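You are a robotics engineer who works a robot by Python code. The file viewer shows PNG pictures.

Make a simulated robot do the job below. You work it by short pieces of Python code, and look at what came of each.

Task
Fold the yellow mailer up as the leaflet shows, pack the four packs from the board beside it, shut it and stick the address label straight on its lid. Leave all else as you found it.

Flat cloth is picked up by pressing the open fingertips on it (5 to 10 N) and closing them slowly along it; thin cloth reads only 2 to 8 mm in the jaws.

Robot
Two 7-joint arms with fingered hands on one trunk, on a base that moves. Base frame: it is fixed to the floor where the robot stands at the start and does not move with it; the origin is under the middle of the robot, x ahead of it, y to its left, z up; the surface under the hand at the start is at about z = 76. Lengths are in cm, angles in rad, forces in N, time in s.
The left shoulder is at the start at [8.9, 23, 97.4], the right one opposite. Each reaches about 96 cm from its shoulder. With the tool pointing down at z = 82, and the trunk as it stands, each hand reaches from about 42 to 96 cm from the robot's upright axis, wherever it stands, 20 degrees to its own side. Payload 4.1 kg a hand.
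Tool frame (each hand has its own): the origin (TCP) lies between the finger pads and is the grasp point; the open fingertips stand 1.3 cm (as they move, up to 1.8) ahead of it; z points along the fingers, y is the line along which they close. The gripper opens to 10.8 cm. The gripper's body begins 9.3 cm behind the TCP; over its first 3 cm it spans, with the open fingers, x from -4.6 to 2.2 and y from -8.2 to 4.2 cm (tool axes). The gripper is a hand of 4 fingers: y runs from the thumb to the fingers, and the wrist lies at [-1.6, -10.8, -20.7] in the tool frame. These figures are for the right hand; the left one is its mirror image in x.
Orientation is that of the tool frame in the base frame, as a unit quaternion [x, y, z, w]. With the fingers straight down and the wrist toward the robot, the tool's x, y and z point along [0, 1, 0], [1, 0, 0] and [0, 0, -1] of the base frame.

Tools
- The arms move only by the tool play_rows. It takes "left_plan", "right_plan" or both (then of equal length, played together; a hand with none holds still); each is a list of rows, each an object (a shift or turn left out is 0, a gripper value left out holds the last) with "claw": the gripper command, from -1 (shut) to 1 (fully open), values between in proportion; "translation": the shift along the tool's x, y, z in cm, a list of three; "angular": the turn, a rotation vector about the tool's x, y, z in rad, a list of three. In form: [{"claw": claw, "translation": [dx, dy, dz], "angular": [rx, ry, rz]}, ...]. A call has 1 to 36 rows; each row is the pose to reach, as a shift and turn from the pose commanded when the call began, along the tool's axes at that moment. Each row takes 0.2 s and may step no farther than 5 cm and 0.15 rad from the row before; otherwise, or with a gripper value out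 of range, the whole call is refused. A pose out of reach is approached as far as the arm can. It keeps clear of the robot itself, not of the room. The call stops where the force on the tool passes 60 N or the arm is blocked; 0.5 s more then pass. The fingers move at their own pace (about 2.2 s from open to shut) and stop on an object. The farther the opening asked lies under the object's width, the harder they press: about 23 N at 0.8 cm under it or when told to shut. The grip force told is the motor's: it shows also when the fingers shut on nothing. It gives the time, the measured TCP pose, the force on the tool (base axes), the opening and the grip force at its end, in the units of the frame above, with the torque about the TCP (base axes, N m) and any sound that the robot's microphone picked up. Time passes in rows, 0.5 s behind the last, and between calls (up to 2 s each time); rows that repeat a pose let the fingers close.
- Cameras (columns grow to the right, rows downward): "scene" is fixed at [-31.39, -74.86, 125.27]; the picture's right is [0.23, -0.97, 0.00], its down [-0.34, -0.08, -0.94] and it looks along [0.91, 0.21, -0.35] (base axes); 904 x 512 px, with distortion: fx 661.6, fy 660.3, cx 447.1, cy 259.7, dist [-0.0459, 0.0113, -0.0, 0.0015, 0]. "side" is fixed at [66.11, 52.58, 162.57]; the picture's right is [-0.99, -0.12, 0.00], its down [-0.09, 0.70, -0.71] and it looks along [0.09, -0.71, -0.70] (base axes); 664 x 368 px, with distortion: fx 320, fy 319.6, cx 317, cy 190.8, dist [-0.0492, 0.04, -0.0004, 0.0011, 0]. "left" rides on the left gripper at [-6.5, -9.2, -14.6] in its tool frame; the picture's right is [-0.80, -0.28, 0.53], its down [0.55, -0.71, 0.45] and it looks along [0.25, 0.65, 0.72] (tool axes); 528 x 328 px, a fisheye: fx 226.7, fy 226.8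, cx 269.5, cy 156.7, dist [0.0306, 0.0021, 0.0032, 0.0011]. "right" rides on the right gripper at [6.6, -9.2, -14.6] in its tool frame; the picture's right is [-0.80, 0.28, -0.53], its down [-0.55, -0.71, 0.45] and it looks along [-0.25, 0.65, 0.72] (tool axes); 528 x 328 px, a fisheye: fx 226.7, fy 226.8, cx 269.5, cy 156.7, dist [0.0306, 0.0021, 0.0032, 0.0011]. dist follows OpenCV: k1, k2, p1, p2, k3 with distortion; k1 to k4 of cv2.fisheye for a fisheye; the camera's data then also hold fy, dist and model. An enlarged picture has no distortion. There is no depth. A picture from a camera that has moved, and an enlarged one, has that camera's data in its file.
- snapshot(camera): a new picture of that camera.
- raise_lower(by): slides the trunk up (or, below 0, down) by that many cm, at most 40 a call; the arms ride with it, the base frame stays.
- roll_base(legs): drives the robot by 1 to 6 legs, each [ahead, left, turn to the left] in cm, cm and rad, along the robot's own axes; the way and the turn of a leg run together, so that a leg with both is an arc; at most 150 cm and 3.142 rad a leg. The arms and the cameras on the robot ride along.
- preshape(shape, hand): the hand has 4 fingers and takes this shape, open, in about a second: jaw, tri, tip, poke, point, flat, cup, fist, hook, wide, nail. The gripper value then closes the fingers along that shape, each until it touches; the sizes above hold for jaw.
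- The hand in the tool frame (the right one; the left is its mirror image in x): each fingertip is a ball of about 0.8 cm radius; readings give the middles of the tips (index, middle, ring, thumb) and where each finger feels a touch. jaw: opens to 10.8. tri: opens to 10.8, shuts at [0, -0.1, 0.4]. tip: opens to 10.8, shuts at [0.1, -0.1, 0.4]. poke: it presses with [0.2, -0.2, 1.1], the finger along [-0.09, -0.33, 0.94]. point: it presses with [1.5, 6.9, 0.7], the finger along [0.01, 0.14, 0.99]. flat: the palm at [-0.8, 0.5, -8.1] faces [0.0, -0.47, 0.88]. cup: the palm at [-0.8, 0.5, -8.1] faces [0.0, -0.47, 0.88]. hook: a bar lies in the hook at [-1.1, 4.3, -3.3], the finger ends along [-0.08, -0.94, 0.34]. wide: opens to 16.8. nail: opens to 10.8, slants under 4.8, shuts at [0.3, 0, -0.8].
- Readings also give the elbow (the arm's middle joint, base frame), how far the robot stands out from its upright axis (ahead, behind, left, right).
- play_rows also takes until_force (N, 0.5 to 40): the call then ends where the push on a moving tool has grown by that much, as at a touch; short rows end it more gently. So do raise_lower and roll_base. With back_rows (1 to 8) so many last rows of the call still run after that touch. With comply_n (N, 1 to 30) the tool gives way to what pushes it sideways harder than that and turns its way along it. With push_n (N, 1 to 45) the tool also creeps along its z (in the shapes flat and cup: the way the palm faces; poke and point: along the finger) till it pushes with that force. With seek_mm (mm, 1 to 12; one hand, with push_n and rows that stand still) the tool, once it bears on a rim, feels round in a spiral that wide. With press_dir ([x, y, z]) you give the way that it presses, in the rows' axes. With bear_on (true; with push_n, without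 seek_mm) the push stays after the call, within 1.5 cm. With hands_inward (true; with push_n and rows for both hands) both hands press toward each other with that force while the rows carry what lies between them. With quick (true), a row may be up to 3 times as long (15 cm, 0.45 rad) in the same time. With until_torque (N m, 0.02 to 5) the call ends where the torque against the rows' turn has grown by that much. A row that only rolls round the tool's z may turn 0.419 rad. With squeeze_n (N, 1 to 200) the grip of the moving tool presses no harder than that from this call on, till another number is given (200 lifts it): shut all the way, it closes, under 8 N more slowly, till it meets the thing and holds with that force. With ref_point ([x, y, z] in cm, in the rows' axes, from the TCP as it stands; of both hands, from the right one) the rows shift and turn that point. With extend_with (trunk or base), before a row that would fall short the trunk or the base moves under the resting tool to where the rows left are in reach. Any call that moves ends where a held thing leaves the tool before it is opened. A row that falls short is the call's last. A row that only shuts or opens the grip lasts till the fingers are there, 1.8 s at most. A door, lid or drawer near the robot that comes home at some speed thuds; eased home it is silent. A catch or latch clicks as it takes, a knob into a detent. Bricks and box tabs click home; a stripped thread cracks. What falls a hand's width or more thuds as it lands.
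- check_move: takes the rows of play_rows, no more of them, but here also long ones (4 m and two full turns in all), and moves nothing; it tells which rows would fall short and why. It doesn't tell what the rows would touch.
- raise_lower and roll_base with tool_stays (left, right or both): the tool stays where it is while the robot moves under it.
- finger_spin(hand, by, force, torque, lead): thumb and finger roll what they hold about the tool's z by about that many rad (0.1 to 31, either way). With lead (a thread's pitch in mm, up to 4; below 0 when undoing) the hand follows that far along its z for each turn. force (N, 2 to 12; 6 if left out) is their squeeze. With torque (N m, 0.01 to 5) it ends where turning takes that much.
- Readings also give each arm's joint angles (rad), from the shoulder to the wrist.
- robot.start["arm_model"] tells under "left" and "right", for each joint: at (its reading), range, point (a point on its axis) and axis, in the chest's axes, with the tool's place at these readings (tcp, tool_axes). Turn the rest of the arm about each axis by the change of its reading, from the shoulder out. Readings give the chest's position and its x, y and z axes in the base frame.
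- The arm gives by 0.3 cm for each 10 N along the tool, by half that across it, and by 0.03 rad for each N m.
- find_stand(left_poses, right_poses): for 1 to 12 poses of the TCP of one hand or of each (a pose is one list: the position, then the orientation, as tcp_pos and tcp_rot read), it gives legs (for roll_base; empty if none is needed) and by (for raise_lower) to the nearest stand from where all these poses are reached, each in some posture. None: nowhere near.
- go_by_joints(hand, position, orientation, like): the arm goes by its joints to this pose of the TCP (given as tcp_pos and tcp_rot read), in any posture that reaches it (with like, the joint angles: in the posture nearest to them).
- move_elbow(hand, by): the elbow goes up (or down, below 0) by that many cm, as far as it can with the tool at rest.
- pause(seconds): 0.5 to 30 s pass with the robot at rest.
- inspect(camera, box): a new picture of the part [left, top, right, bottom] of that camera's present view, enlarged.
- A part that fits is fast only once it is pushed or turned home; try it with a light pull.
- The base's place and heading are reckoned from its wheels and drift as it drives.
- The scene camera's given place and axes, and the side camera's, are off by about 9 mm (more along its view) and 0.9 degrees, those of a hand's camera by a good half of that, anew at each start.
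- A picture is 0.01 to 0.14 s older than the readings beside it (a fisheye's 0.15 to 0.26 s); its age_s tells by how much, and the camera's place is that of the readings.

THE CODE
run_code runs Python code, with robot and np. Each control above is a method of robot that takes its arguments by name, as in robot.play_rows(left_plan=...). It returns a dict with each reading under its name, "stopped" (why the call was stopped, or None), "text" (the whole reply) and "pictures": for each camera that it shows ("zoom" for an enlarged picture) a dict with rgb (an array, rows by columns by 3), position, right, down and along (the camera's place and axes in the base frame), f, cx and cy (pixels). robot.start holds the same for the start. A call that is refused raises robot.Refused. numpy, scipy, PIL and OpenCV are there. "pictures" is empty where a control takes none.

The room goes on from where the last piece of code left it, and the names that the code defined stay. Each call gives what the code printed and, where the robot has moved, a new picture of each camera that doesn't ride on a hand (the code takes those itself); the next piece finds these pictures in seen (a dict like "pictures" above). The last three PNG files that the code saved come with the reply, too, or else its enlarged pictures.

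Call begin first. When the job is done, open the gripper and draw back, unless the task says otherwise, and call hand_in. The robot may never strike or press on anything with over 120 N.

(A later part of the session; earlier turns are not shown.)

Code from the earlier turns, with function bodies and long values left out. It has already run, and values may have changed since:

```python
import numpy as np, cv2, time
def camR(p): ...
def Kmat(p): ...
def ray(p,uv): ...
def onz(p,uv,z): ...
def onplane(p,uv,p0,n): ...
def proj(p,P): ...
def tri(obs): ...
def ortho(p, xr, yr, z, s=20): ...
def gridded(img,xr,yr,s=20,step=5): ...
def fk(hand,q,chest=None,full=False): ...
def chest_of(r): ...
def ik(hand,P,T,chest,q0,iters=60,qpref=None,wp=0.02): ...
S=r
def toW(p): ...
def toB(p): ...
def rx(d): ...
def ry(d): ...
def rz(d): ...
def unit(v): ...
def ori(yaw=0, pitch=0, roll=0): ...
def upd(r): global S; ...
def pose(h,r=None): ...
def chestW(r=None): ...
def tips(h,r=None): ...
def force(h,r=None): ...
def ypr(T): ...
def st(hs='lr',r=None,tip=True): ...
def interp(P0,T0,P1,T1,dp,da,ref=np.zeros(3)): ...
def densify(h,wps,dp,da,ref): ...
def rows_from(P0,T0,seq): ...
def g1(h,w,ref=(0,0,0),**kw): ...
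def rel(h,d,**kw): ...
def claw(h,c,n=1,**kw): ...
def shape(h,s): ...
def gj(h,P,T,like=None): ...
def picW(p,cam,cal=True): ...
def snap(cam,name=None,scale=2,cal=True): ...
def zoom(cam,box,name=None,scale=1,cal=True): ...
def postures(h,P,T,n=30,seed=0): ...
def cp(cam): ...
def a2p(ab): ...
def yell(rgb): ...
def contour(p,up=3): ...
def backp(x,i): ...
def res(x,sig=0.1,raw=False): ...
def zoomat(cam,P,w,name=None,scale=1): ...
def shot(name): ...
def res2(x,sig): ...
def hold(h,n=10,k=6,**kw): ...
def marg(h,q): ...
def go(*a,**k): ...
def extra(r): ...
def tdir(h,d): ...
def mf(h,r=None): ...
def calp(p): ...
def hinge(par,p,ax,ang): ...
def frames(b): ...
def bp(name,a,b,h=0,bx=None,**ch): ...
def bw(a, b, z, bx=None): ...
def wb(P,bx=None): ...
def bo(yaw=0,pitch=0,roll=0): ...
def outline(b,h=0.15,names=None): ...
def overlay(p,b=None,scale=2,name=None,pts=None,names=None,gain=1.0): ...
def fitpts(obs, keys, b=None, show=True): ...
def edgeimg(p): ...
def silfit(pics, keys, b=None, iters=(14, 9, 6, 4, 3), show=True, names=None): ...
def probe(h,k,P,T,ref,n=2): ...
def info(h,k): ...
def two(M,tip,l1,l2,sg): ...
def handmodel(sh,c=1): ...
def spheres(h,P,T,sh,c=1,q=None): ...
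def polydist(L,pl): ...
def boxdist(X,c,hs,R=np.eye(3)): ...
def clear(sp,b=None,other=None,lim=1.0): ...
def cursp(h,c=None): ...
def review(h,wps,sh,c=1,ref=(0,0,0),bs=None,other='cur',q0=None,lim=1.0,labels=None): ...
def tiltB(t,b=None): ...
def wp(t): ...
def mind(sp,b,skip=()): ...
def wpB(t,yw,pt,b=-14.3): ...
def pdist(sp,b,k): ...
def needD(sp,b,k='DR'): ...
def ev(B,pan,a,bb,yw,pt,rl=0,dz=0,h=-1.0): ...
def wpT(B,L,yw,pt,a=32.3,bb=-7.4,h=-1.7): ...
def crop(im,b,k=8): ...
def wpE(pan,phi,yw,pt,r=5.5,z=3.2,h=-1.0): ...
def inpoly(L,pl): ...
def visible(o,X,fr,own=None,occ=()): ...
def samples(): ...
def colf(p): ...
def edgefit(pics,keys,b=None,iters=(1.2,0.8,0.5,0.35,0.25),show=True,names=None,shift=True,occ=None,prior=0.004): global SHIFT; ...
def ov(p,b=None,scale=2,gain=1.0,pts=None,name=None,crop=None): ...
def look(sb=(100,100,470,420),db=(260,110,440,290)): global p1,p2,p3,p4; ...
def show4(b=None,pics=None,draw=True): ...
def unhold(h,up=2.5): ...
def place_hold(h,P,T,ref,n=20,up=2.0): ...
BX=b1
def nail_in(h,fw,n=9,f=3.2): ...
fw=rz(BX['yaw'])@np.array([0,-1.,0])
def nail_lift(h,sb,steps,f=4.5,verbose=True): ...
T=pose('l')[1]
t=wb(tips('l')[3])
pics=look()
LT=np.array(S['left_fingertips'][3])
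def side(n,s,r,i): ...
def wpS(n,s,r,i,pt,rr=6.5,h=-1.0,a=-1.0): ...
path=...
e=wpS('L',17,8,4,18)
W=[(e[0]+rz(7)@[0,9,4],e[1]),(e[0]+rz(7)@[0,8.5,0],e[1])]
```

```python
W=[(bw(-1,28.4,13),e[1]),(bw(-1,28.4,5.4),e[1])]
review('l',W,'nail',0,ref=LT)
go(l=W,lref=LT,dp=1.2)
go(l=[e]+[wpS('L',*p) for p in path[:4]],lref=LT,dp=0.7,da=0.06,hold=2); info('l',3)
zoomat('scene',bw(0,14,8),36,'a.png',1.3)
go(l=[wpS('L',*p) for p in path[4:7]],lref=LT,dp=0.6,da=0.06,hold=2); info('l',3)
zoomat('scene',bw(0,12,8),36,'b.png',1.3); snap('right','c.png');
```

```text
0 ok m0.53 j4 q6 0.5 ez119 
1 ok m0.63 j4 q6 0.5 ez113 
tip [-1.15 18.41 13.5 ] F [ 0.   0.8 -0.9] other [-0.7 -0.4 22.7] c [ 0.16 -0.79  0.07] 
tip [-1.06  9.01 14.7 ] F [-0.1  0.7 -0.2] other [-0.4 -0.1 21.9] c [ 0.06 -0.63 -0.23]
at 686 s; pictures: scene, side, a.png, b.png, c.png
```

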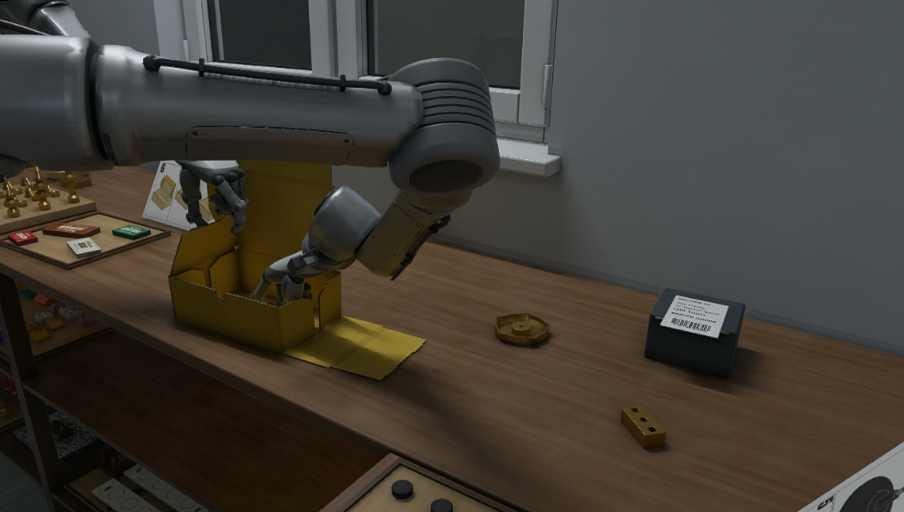

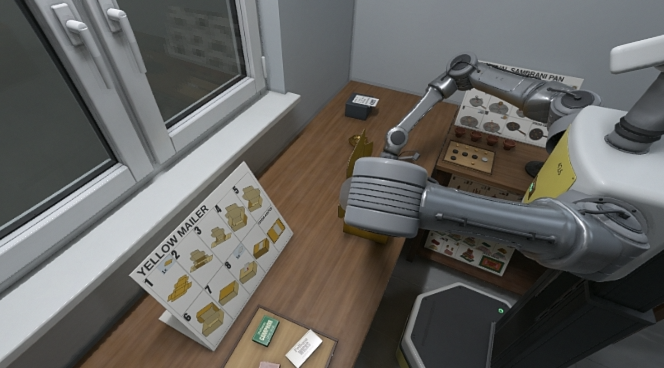

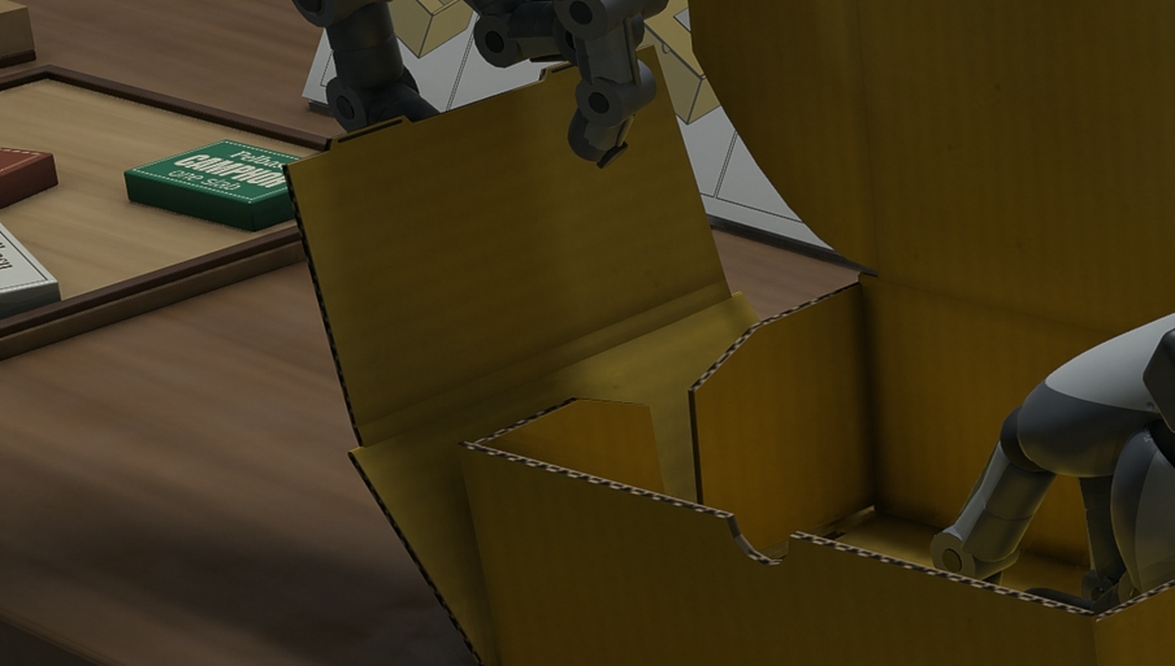

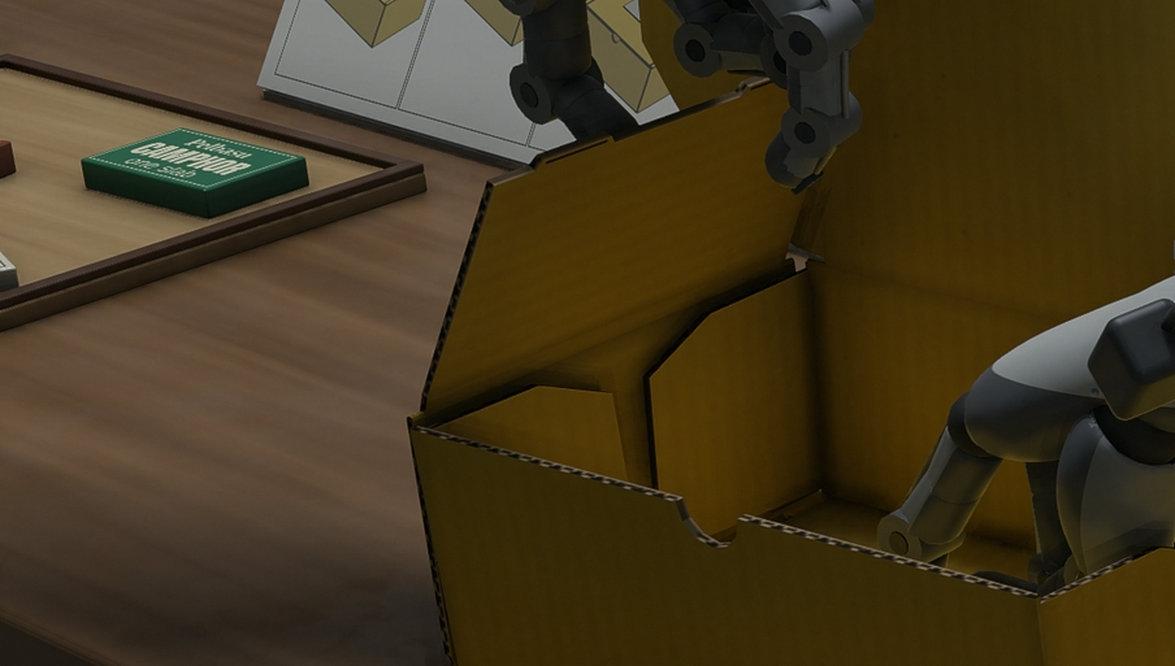

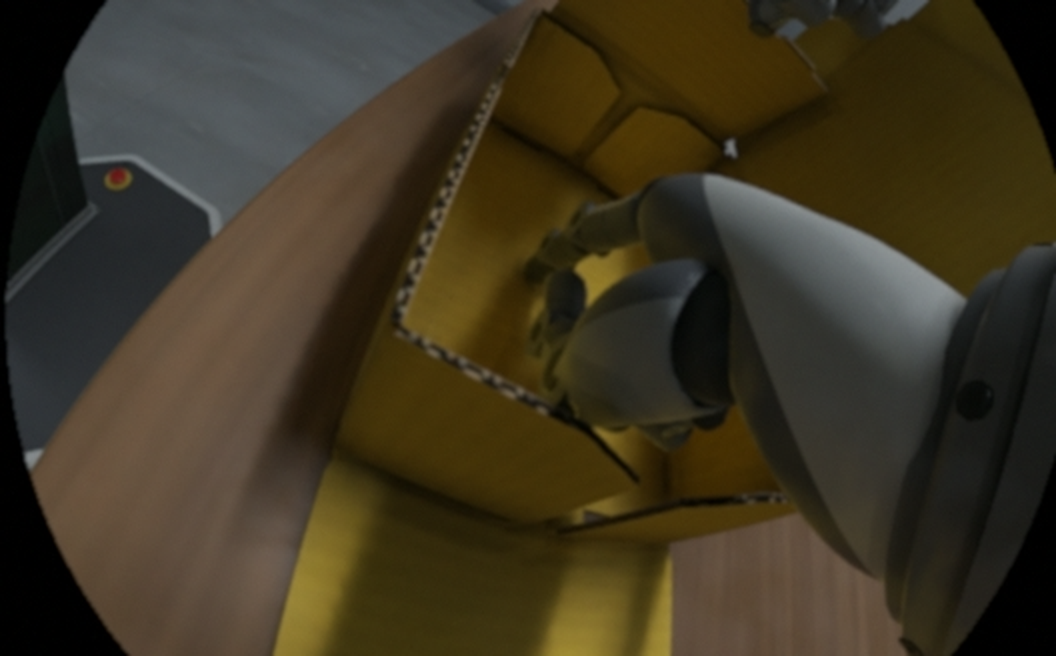

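```python
import inspect as _ins, os
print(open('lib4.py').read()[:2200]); print('#####'); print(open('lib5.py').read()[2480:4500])
import dis
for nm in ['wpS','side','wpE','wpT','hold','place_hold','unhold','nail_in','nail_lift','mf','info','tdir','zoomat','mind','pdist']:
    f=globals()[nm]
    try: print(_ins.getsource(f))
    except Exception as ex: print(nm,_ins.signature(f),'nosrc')
print(BX); st()
```

```text
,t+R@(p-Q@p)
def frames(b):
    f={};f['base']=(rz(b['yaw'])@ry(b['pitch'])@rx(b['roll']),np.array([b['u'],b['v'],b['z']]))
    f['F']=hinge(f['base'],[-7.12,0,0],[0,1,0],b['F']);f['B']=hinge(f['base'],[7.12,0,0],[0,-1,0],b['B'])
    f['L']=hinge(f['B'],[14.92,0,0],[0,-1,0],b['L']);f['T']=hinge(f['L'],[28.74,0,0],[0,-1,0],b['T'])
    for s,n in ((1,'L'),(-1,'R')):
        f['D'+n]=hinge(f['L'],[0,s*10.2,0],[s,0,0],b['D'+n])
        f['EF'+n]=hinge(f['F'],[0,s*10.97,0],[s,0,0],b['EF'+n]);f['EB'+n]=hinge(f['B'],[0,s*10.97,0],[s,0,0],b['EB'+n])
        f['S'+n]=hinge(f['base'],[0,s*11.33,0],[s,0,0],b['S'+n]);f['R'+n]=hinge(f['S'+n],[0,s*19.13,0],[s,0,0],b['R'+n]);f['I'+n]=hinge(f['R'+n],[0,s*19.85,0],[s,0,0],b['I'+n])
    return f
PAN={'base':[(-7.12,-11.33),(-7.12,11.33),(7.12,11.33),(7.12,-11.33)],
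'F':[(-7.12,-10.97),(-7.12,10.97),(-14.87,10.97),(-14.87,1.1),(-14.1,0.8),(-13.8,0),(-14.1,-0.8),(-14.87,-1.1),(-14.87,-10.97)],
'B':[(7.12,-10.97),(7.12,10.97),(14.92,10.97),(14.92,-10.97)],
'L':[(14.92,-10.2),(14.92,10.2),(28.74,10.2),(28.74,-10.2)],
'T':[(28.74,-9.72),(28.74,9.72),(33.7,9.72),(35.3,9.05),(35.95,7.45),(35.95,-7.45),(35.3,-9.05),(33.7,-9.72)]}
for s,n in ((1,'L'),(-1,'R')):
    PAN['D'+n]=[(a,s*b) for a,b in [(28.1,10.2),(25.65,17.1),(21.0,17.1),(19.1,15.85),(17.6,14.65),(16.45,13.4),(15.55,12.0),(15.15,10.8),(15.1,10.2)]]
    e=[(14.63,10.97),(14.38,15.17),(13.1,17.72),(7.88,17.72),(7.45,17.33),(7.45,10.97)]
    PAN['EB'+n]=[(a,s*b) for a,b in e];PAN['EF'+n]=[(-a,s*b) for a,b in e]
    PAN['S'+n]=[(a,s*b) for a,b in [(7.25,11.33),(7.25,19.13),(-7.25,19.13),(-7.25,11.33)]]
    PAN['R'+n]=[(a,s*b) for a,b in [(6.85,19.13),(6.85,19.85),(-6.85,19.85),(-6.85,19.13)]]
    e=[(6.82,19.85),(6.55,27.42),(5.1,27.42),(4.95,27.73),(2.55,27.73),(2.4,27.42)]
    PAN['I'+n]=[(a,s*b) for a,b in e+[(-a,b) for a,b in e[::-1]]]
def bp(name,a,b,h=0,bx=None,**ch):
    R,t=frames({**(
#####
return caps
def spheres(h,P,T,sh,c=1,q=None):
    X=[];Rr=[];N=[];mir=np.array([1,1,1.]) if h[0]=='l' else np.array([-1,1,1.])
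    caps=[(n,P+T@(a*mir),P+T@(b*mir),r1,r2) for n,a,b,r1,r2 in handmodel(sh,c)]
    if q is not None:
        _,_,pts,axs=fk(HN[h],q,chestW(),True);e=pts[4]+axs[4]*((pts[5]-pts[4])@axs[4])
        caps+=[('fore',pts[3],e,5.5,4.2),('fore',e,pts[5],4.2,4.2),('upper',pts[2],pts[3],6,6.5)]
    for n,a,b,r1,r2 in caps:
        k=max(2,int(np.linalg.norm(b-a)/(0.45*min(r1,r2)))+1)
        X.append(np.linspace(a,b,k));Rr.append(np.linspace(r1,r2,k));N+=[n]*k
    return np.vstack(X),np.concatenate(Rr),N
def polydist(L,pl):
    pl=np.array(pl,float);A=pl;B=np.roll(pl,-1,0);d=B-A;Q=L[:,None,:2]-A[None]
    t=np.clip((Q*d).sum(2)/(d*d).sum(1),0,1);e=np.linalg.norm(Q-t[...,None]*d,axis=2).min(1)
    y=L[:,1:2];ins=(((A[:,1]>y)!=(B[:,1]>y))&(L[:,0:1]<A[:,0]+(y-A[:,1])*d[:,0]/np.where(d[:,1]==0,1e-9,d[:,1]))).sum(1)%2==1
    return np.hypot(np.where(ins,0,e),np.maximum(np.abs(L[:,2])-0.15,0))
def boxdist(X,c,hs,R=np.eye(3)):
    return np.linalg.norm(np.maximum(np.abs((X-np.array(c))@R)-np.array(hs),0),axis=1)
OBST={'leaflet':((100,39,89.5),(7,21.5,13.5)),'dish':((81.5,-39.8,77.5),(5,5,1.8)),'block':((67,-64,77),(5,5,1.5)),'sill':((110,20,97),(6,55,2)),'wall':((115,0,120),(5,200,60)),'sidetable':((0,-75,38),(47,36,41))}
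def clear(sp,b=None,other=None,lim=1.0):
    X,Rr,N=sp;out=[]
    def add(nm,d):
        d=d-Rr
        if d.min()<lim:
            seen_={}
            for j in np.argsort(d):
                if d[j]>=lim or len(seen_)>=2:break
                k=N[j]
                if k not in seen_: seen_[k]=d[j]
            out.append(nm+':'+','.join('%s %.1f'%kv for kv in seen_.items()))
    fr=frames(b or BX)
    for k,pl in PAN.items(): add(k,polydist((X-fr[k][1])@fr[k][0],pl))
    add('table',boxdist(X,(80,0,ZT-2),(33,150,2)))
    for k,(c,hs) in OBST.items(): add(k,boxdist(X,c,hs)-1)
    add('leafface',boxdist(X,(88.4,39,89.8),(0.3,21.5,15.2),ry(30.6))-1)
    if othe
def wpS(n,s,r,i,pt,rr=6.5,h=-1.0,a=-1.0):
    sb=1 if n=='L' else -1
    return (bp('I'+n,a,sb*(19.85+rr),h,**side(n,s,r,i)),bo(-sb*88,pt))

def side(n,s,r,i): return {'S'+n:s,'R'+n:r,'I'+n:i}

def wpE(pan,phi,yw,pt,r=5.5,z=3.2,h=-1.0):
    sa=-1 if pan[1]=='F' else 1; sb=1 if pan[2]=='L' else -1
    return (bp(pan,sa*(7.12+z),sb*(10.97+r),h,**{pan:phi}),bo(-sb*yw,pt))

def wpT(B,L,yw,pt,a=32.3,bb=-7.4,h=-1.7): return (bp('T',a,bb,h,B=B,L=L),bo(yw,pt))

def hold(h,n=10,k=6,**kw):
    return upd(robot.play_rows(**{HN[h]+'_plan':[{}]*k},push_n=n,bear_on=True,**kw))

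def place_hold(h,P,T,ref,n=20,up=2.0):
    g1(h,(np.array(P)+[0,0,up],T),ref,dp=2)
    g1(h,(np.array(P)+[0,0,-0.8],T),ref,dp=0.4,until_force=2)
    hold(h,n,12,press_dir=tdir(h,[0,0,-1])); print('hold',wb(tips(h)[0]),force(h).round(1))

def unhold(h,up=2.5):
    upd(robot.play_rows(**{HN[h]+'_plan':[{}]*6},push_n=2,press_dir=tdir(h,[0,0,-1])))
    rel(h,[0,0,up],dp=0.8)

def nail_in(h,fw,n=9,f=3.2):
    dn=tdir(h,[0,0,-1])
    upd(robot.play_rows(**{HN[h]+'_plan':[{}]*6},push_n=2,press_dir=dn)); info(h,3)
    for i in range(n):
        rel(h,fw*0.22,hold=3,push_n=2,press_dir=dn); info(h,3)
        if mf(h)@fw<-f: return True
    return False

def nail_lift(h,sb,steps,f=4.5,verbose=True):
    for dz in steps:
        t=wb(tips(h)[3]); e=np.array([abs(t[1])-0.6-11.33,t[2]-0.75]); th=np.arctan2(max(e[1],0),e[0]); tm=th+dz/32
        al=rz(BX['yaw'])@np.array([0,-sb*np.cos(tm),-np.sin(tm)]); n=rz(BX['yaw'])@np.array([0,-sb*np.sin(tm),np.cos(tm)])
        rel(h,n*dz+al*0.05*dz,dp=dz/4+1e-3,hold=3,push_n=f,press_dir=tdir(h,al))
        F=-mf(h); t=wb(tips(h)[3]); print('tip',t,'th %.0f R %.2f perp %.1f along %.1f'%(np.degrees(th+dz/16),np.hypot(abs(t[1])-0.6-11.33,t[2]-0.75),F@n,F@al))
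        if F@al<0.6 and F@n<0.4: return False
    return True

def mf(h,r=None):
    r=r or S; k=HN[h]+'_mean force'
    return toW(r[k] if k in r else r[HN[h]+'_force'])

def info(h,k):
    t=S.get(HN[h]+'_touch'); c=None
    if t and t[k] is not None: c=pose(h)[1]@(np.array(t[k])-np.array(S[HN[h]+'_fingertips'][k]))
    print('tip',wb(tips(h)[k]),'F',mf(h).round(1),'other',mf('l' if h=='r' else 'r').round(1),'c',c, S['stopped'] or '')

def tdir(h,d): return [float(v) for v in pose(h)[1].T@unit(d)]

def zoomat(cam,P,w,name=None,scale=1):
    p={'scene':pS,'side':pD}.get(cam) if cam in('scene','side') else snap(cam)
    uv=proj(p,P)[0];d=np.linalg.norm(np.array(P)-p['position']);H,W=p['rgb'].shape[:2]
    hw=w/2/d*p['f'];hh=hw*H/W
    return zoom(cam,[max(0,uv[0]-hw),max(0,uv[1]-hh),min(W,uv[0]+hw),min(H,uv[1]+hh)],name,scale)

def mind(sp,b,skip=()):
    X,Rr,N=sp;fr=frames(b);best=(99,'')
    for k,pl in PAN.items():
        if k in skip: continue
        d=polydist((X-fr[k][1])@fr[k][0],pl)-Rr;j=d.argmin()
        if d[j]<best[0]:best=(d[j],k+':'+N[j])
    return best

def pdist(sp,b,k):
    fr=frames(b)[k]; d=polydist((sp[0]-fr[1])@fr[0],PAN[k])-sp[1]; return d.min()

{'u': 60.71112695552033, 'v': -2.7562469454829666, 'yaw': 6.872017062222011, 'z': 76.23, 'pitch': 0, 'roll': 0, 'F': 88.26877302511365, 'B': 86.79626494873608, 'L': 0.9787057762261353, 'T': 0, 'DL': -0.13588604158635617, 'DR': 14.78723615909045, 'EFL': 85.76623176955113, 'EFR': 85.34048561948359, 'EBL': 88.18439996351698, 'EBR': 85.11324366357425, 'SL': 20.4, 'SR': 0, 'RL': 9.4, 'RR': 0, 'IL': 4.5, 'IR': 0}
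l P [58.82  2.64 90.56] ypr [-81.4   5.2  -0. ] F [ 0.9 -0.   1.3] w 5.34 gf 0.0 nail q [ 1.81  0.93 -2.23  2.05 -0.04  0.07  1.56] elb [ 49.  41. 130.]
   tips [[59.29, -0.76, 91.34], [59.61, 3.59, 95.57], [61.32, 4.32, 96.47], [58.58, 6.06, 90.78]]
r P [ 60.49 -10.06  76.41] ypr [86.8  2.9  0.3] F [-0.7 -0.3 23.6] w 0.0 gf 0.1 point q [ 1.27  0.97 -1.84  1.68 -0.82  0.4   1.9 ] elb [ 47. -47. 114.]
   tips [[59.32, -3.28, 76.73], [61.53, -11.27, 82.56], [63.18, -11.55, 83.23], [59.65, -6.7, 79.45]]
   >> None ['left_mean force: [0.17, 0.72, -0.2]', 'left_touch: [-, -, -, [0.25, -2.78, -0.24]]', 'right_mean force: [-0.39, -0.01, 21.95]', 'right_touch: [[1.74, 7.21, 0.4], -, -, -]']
at 686 s; pictures: none, as the robot has not moved
```

```python
pics=look()
b=dict(BX,SL=89,RL=18,IL=12)
show4(b,draw=False)
print(path)
```

```text
[(20, 9, 4, 18), (28, 13, 8, 18), (40, 15, 10, 15), (53, 16, 11, 12), (66, 17, 12, 10), (78, 17, 12, 8), (88, 18, 12, 5), (90, 30, 15, 3), (90, 44, 18, 0)]
at 686 s; pictures: a.png, b.png
```

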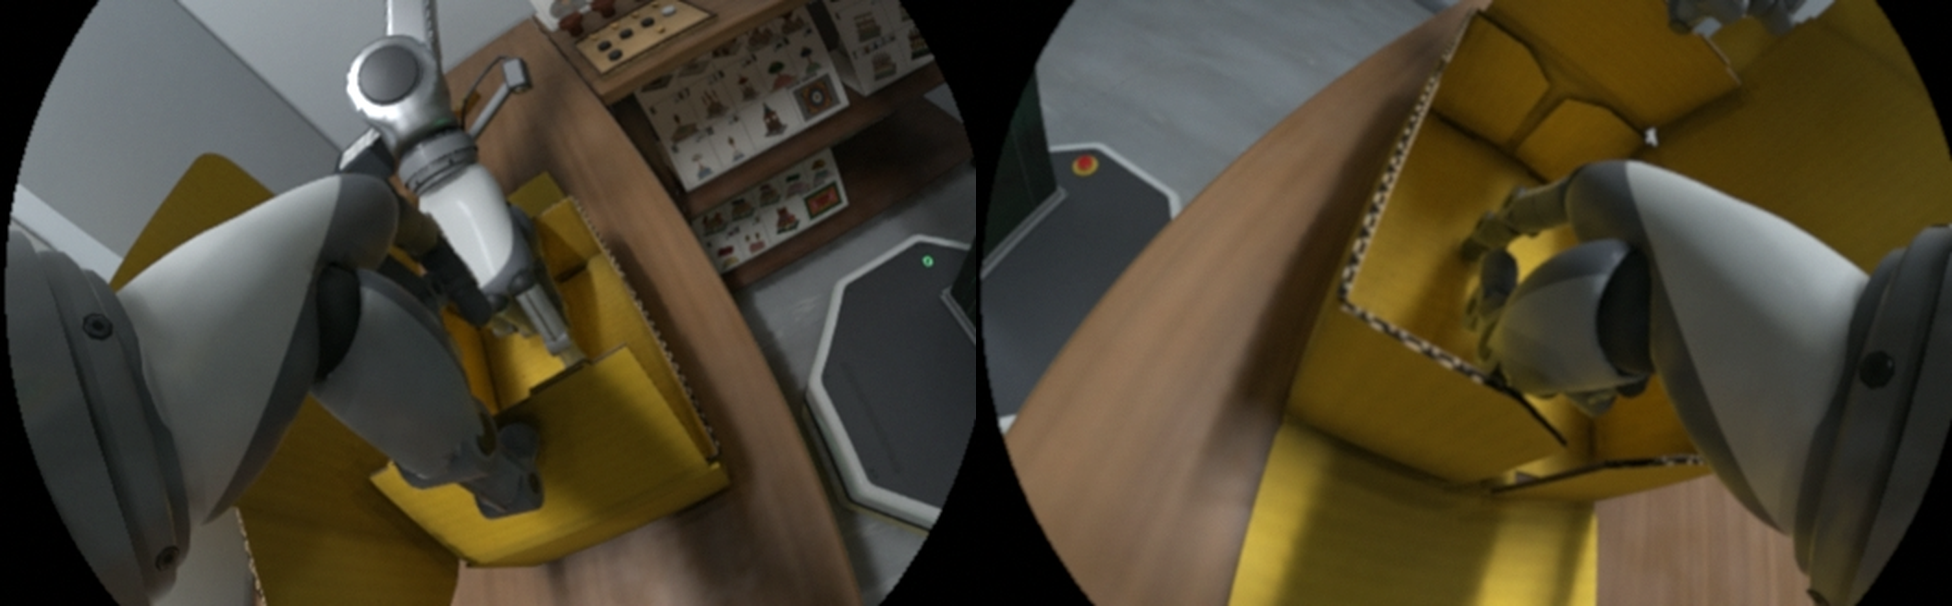

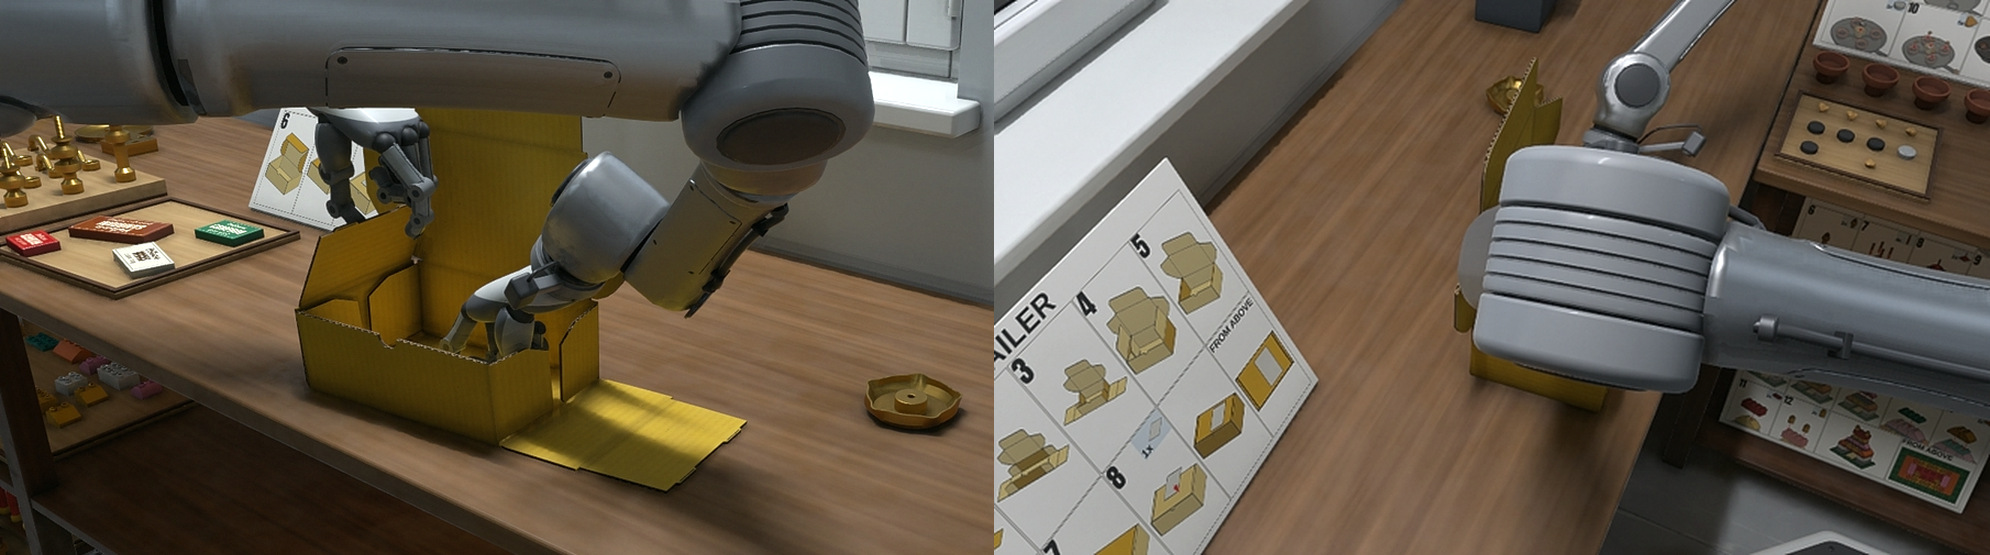

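```python
LT=np.array(S['left_fingertips'][3]); print(LT)
W=[wpS('L',*p) for p in [(90,30,15,3),(90,42,18,2)]]
review('l',W,'nail',0,ref=LT,bs=[dict(BX,SL=90,RL=30,IL=15),dict(BX,SL=90,RL=42,IL=18)],lim=1.5)
for w in W:
    go(l=w,lref=LT,dp=0.7,hold=2); info('l',3)
pics=look(); b=edgefit(pics,['SL','RL','IL'],dict(BX,SL=90,RL=40,IL=20),names=['SL','IL','RL'])
show4(b)
```

```text
[ 0.28 -3.39 -0.53]
0 ok m0.32 j3 q6 0.0 ez130 IL:th3 0.1
1 ok m0.32 j3 q6 0.0 ez129 IL:th3 0.1 | OTHER:idx3 1.3
tip [-1.09  7.45 14.01] F [0.2 0.9 0.8] other [-0.4  0.4 22.2] c [ 0.48 -0.37 -0.84] 
tip [-0.99  5.8  12.55] F [0.3 1.5 1.5] other [-0.6  0.1 22.3] c [-0.39 -0.1  -1.03] 
{'SL': 87.7, 'RL': 14.83, 'IL': 48.13} n 233 med 0.041 cam shifts {'right': [-0.21, -0.14, -0.21], 'left': [0.09, 0.2, 0.39], 'scene': [0.0, 0.04, 0.11], 'side': [0.11, -0.02, -0.12]}
at 689 s; pictures: scene, side, a.png, b.png
```

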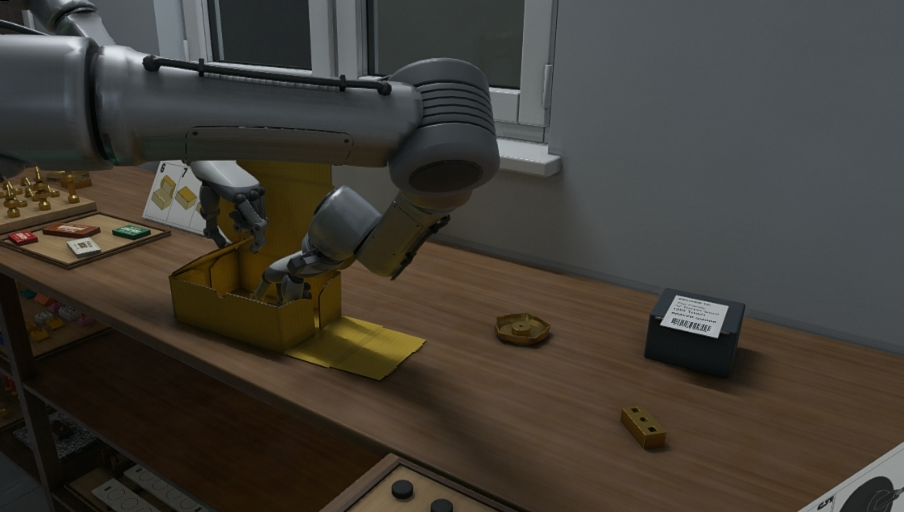

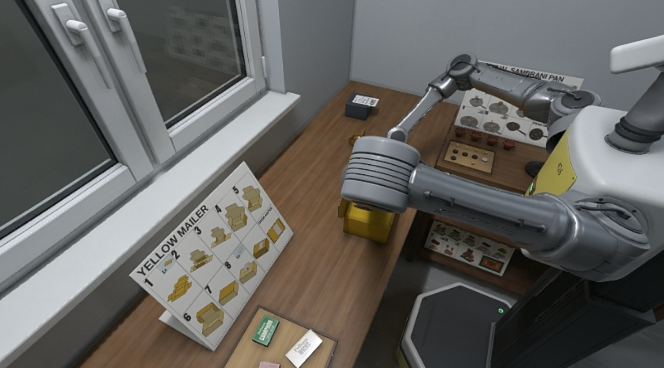

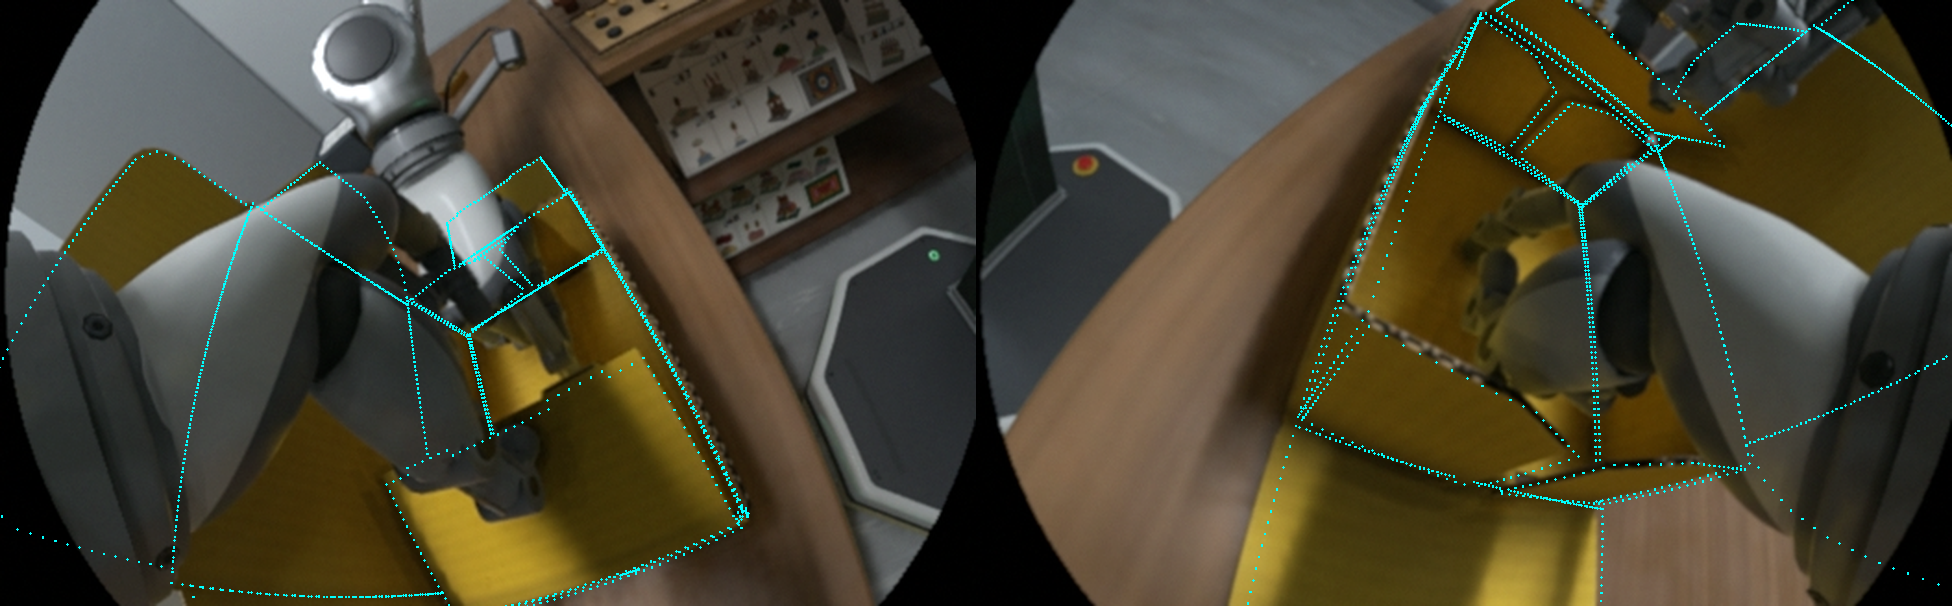

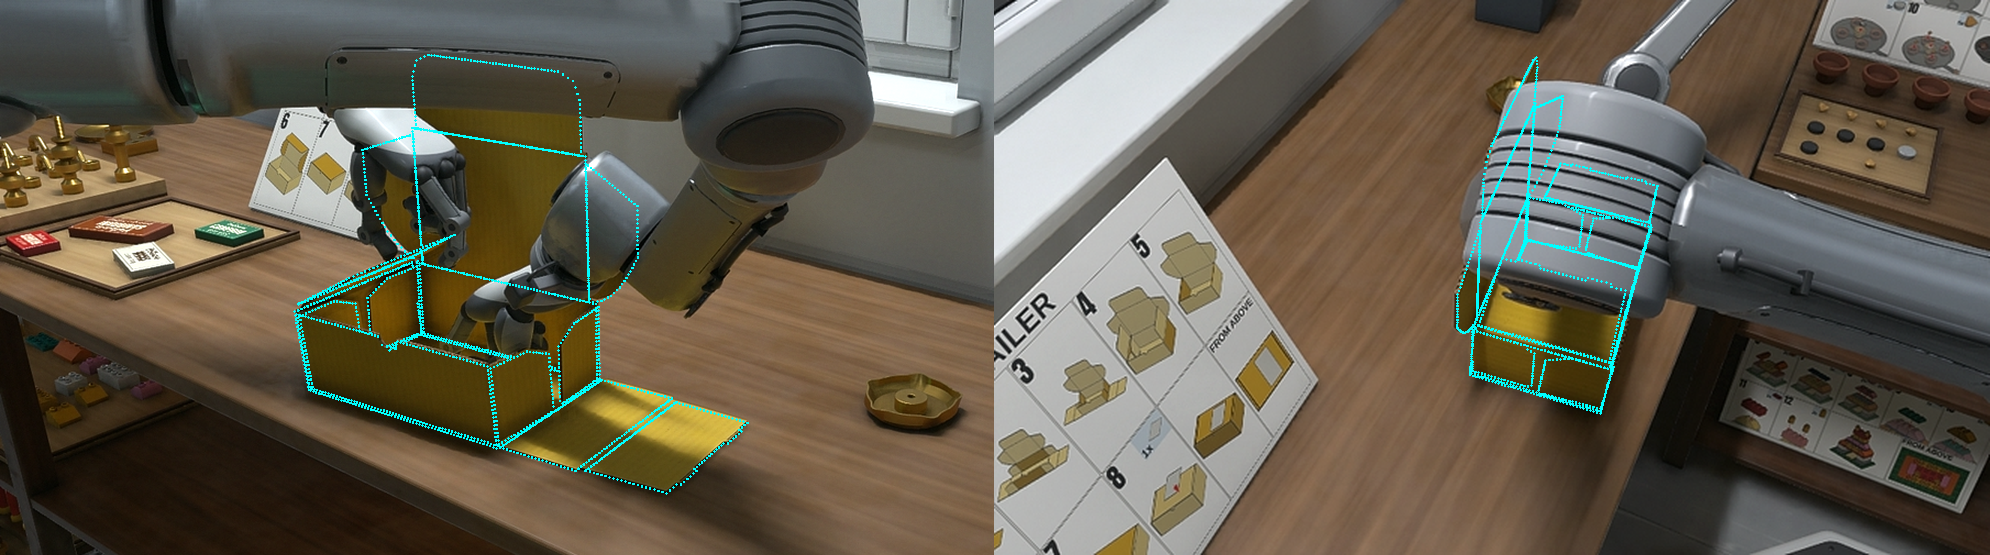

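```python
pb=[(87,28,22,3),(78,24,20,5),(68,22,18,8),(58,20,16,10),(48,18,14,12),(40,16,12,12)]
W=[wpS('L',*p) for p in pb]
review('l',W,'nail',0,ref=LT,bs=[dict(BX,SL=max(p[0],48),RL=max(p[1],18),IL=max(p[2],14)) for p in pb],lim=1.0)
for w in W:
    go(l=w,lref=LT,dp=0.9,hold=2); info('l',3)
pics=look(); b=edgefit(pics,['SL','RL','IL'],dict(BX,SL=55,RL=20,IL=15),names=['SL','IL','RL'],iters=(2.5,1.6,1.2,0.8,0.5,0.35,0.25))
show4(b)
```

```text
0 ok m0.32 j3 q6 0.0 ez130 IL:th3 0.1
1 ok m0.33 j3 q6 0.1 ez130 IL:th3 0.1
2 ok m0.39 j3 q6 0.1 ez128 IL:th3 0.1
3 ok m0.46 j4 q6 0.2 ez125 IL:th3 0.1
4 ok m0.49 j4 q6 0.3 ez123 IL:th3 0.1
5 ok m0.51 j4 q6 0.3 ez121 IL:mid3 0.5,mid2 0.5
tip [-1.12  7.21 14.03] F [-0.   0.3  1.3] other [-0.3  0.5 22.6] c [ 0.66 -0.22 -0.97] 
tip [-0.97 10.44 14.51] F [-0.5  0.4  0.2] other [-0.6  0.8 22.5] c [ 0.03 -0.73 -0.49] 
tip [-1.13 13.4  14.76] F [-0.2  0.1  0.2] other [-0.1  0.7 22.6] c None 
tip [-1.15 16.28 13.98] F [-0.2  0.1  0.1] other [-0.1 -0.2 22.3] c None 
tip [-1.16 18.94 12.8 ] F [-0.1  0.1  0.1] other [-0.4  0.3 22.6] c None 
tip [-1.15 21.25 11.43] F [-0.8  0.8  2.5] other [-0.4  0.5 22.4] c None 
{'SL': 50.75, 'RL': 9.84, 'IL': 28.35} n 151 med 0.028 cam shifts {'right': [0.08, -1.13, -0.17], 'left': [0.04, -0.44, -0.24], 'scene': [-0.04, 0.02, -0.16], 'side': [-0.08, 0.03, -0.03]}
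at 697 s; pictures: scene, side, a.png, b.png
```

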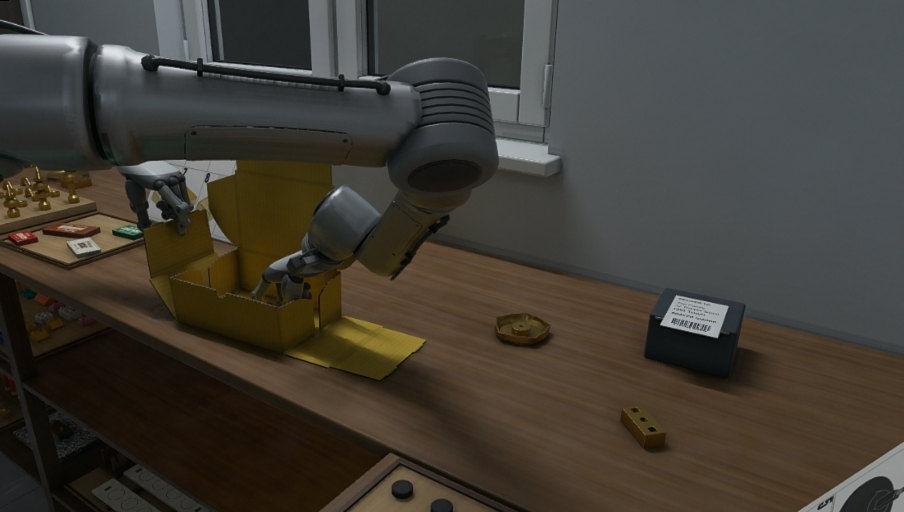

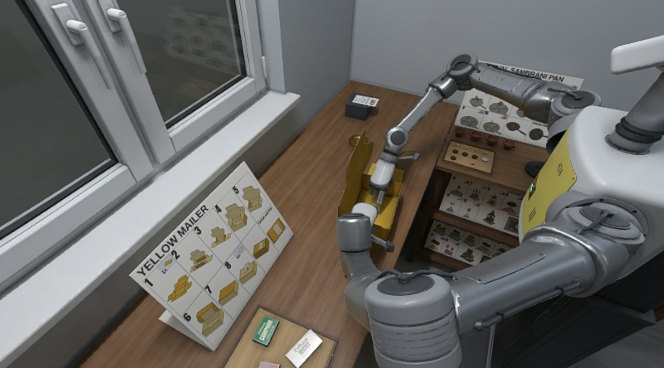

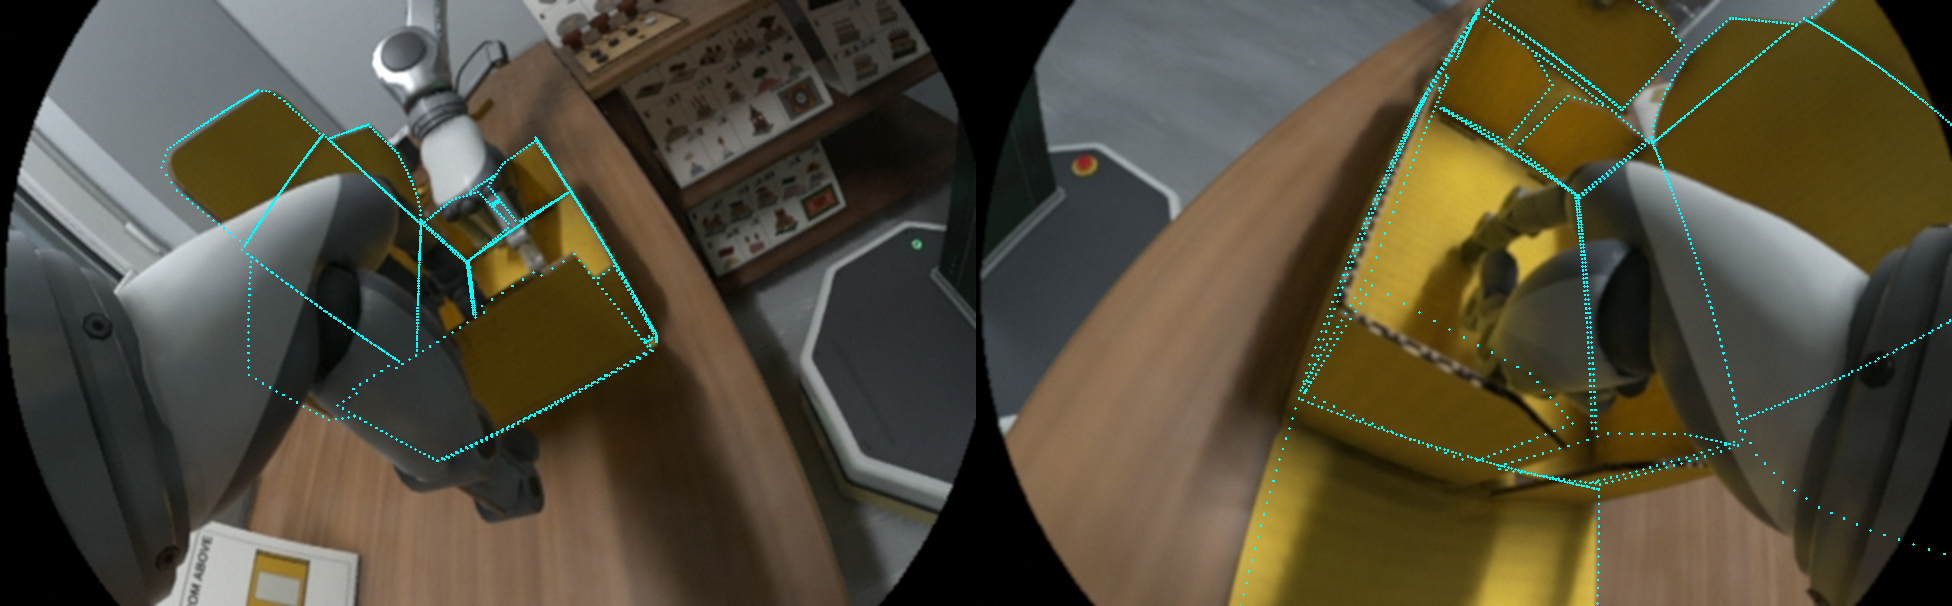

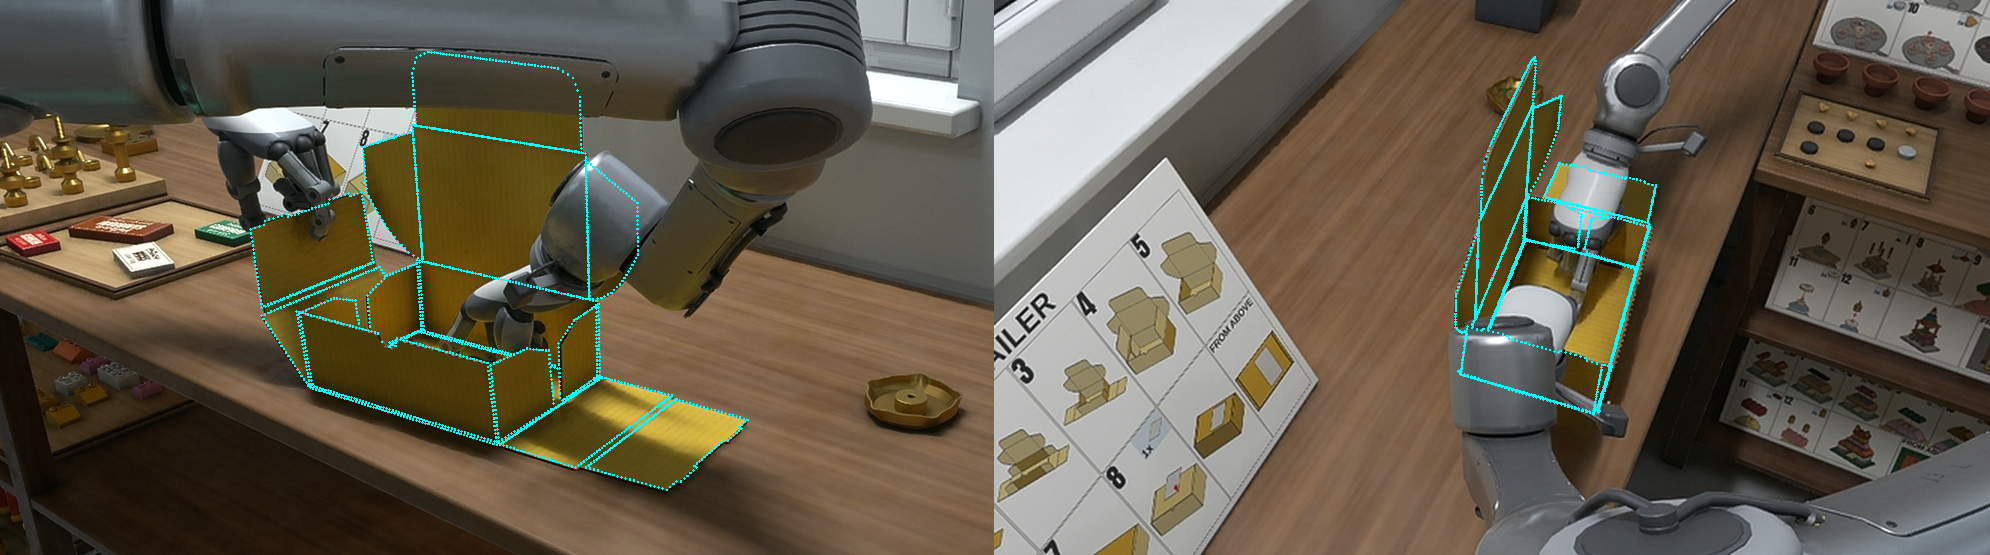

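```python
rel('l',rz(BX['yaw'])@np.array([0,-1.0,8]),dp=1.0); shape('l','jaw'); 
for c in (1,0.5,0,-0.5,-0.8,1):
    claw('l',c,3); print(c,S['left_width'],S['left_fingertips'])
pics=look(); b=edgefit(pics,['u','v','yaw','F','B','L','SL','RL','IL','EFL','EBL'],dict(BX,SL=58,RL=16,IL=20),iters=(2.0,1.6,1.2,0.8,0.5,0.35,0.25))
show4(b)
```

```text
1 10.53 [[-0.82, 5.94, 0.41], [1.05, 6.21, 0.39], [2.67, 6.19, 0.1], [0.74, -6.14, 0.21]]
0.5 8.09 [[-0.79, 4.83, 0.36], [0.95, 4.77, 0.38], [2.71, 4.93, 0.12], [0.44, -4.81, 0.26]]
0 5.42 [[-0.78, 3.43, 0.4], [1.0, 3.46, 0.38], [2.66, 3.54, -0.01], [0.3, -3.44, 0.24]]
-0.5 2.49 [[-0.81, 2.09, 0.47], [0.91, 2.04, 0.35], [2.74, 2.16, 0.08], [0.09, -2.23, 0.33]]
-0.8 0.85 [[-0.8, 1.15, 0.34], [1.04, 1.32, 0.47], [2.74, 1.4, 0.18], [-0.08, -1.1, 0.3]]
1 10.5 [[-0.94, 6.13, 0.45], [0.9, 6.08, 0.35], [2.72, 6.19, 0.07], [0.67, -6.08, 0.17]]
{'u': 60.72, 'v': -2.79, 'yaw': 6.7, 'F': 88.78, 'B': 86.56, 'L': 2.13, 'SL': 54.55, 'RL': 13.84, 'IL': 14.91, 'EFL': 86.48, 'EBL': 85.21} n 1162 med 0.036 cam shifts {'right': [0.22, -0.2, -0.16], 'left': [0.12, 0.11, 0.36], 'scene': [0.02, 0.04, -0.2], 'side': [-0.07, -0.03, -0.01]}
at 711 s; pictures: scene, side, a.png, b.png
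```

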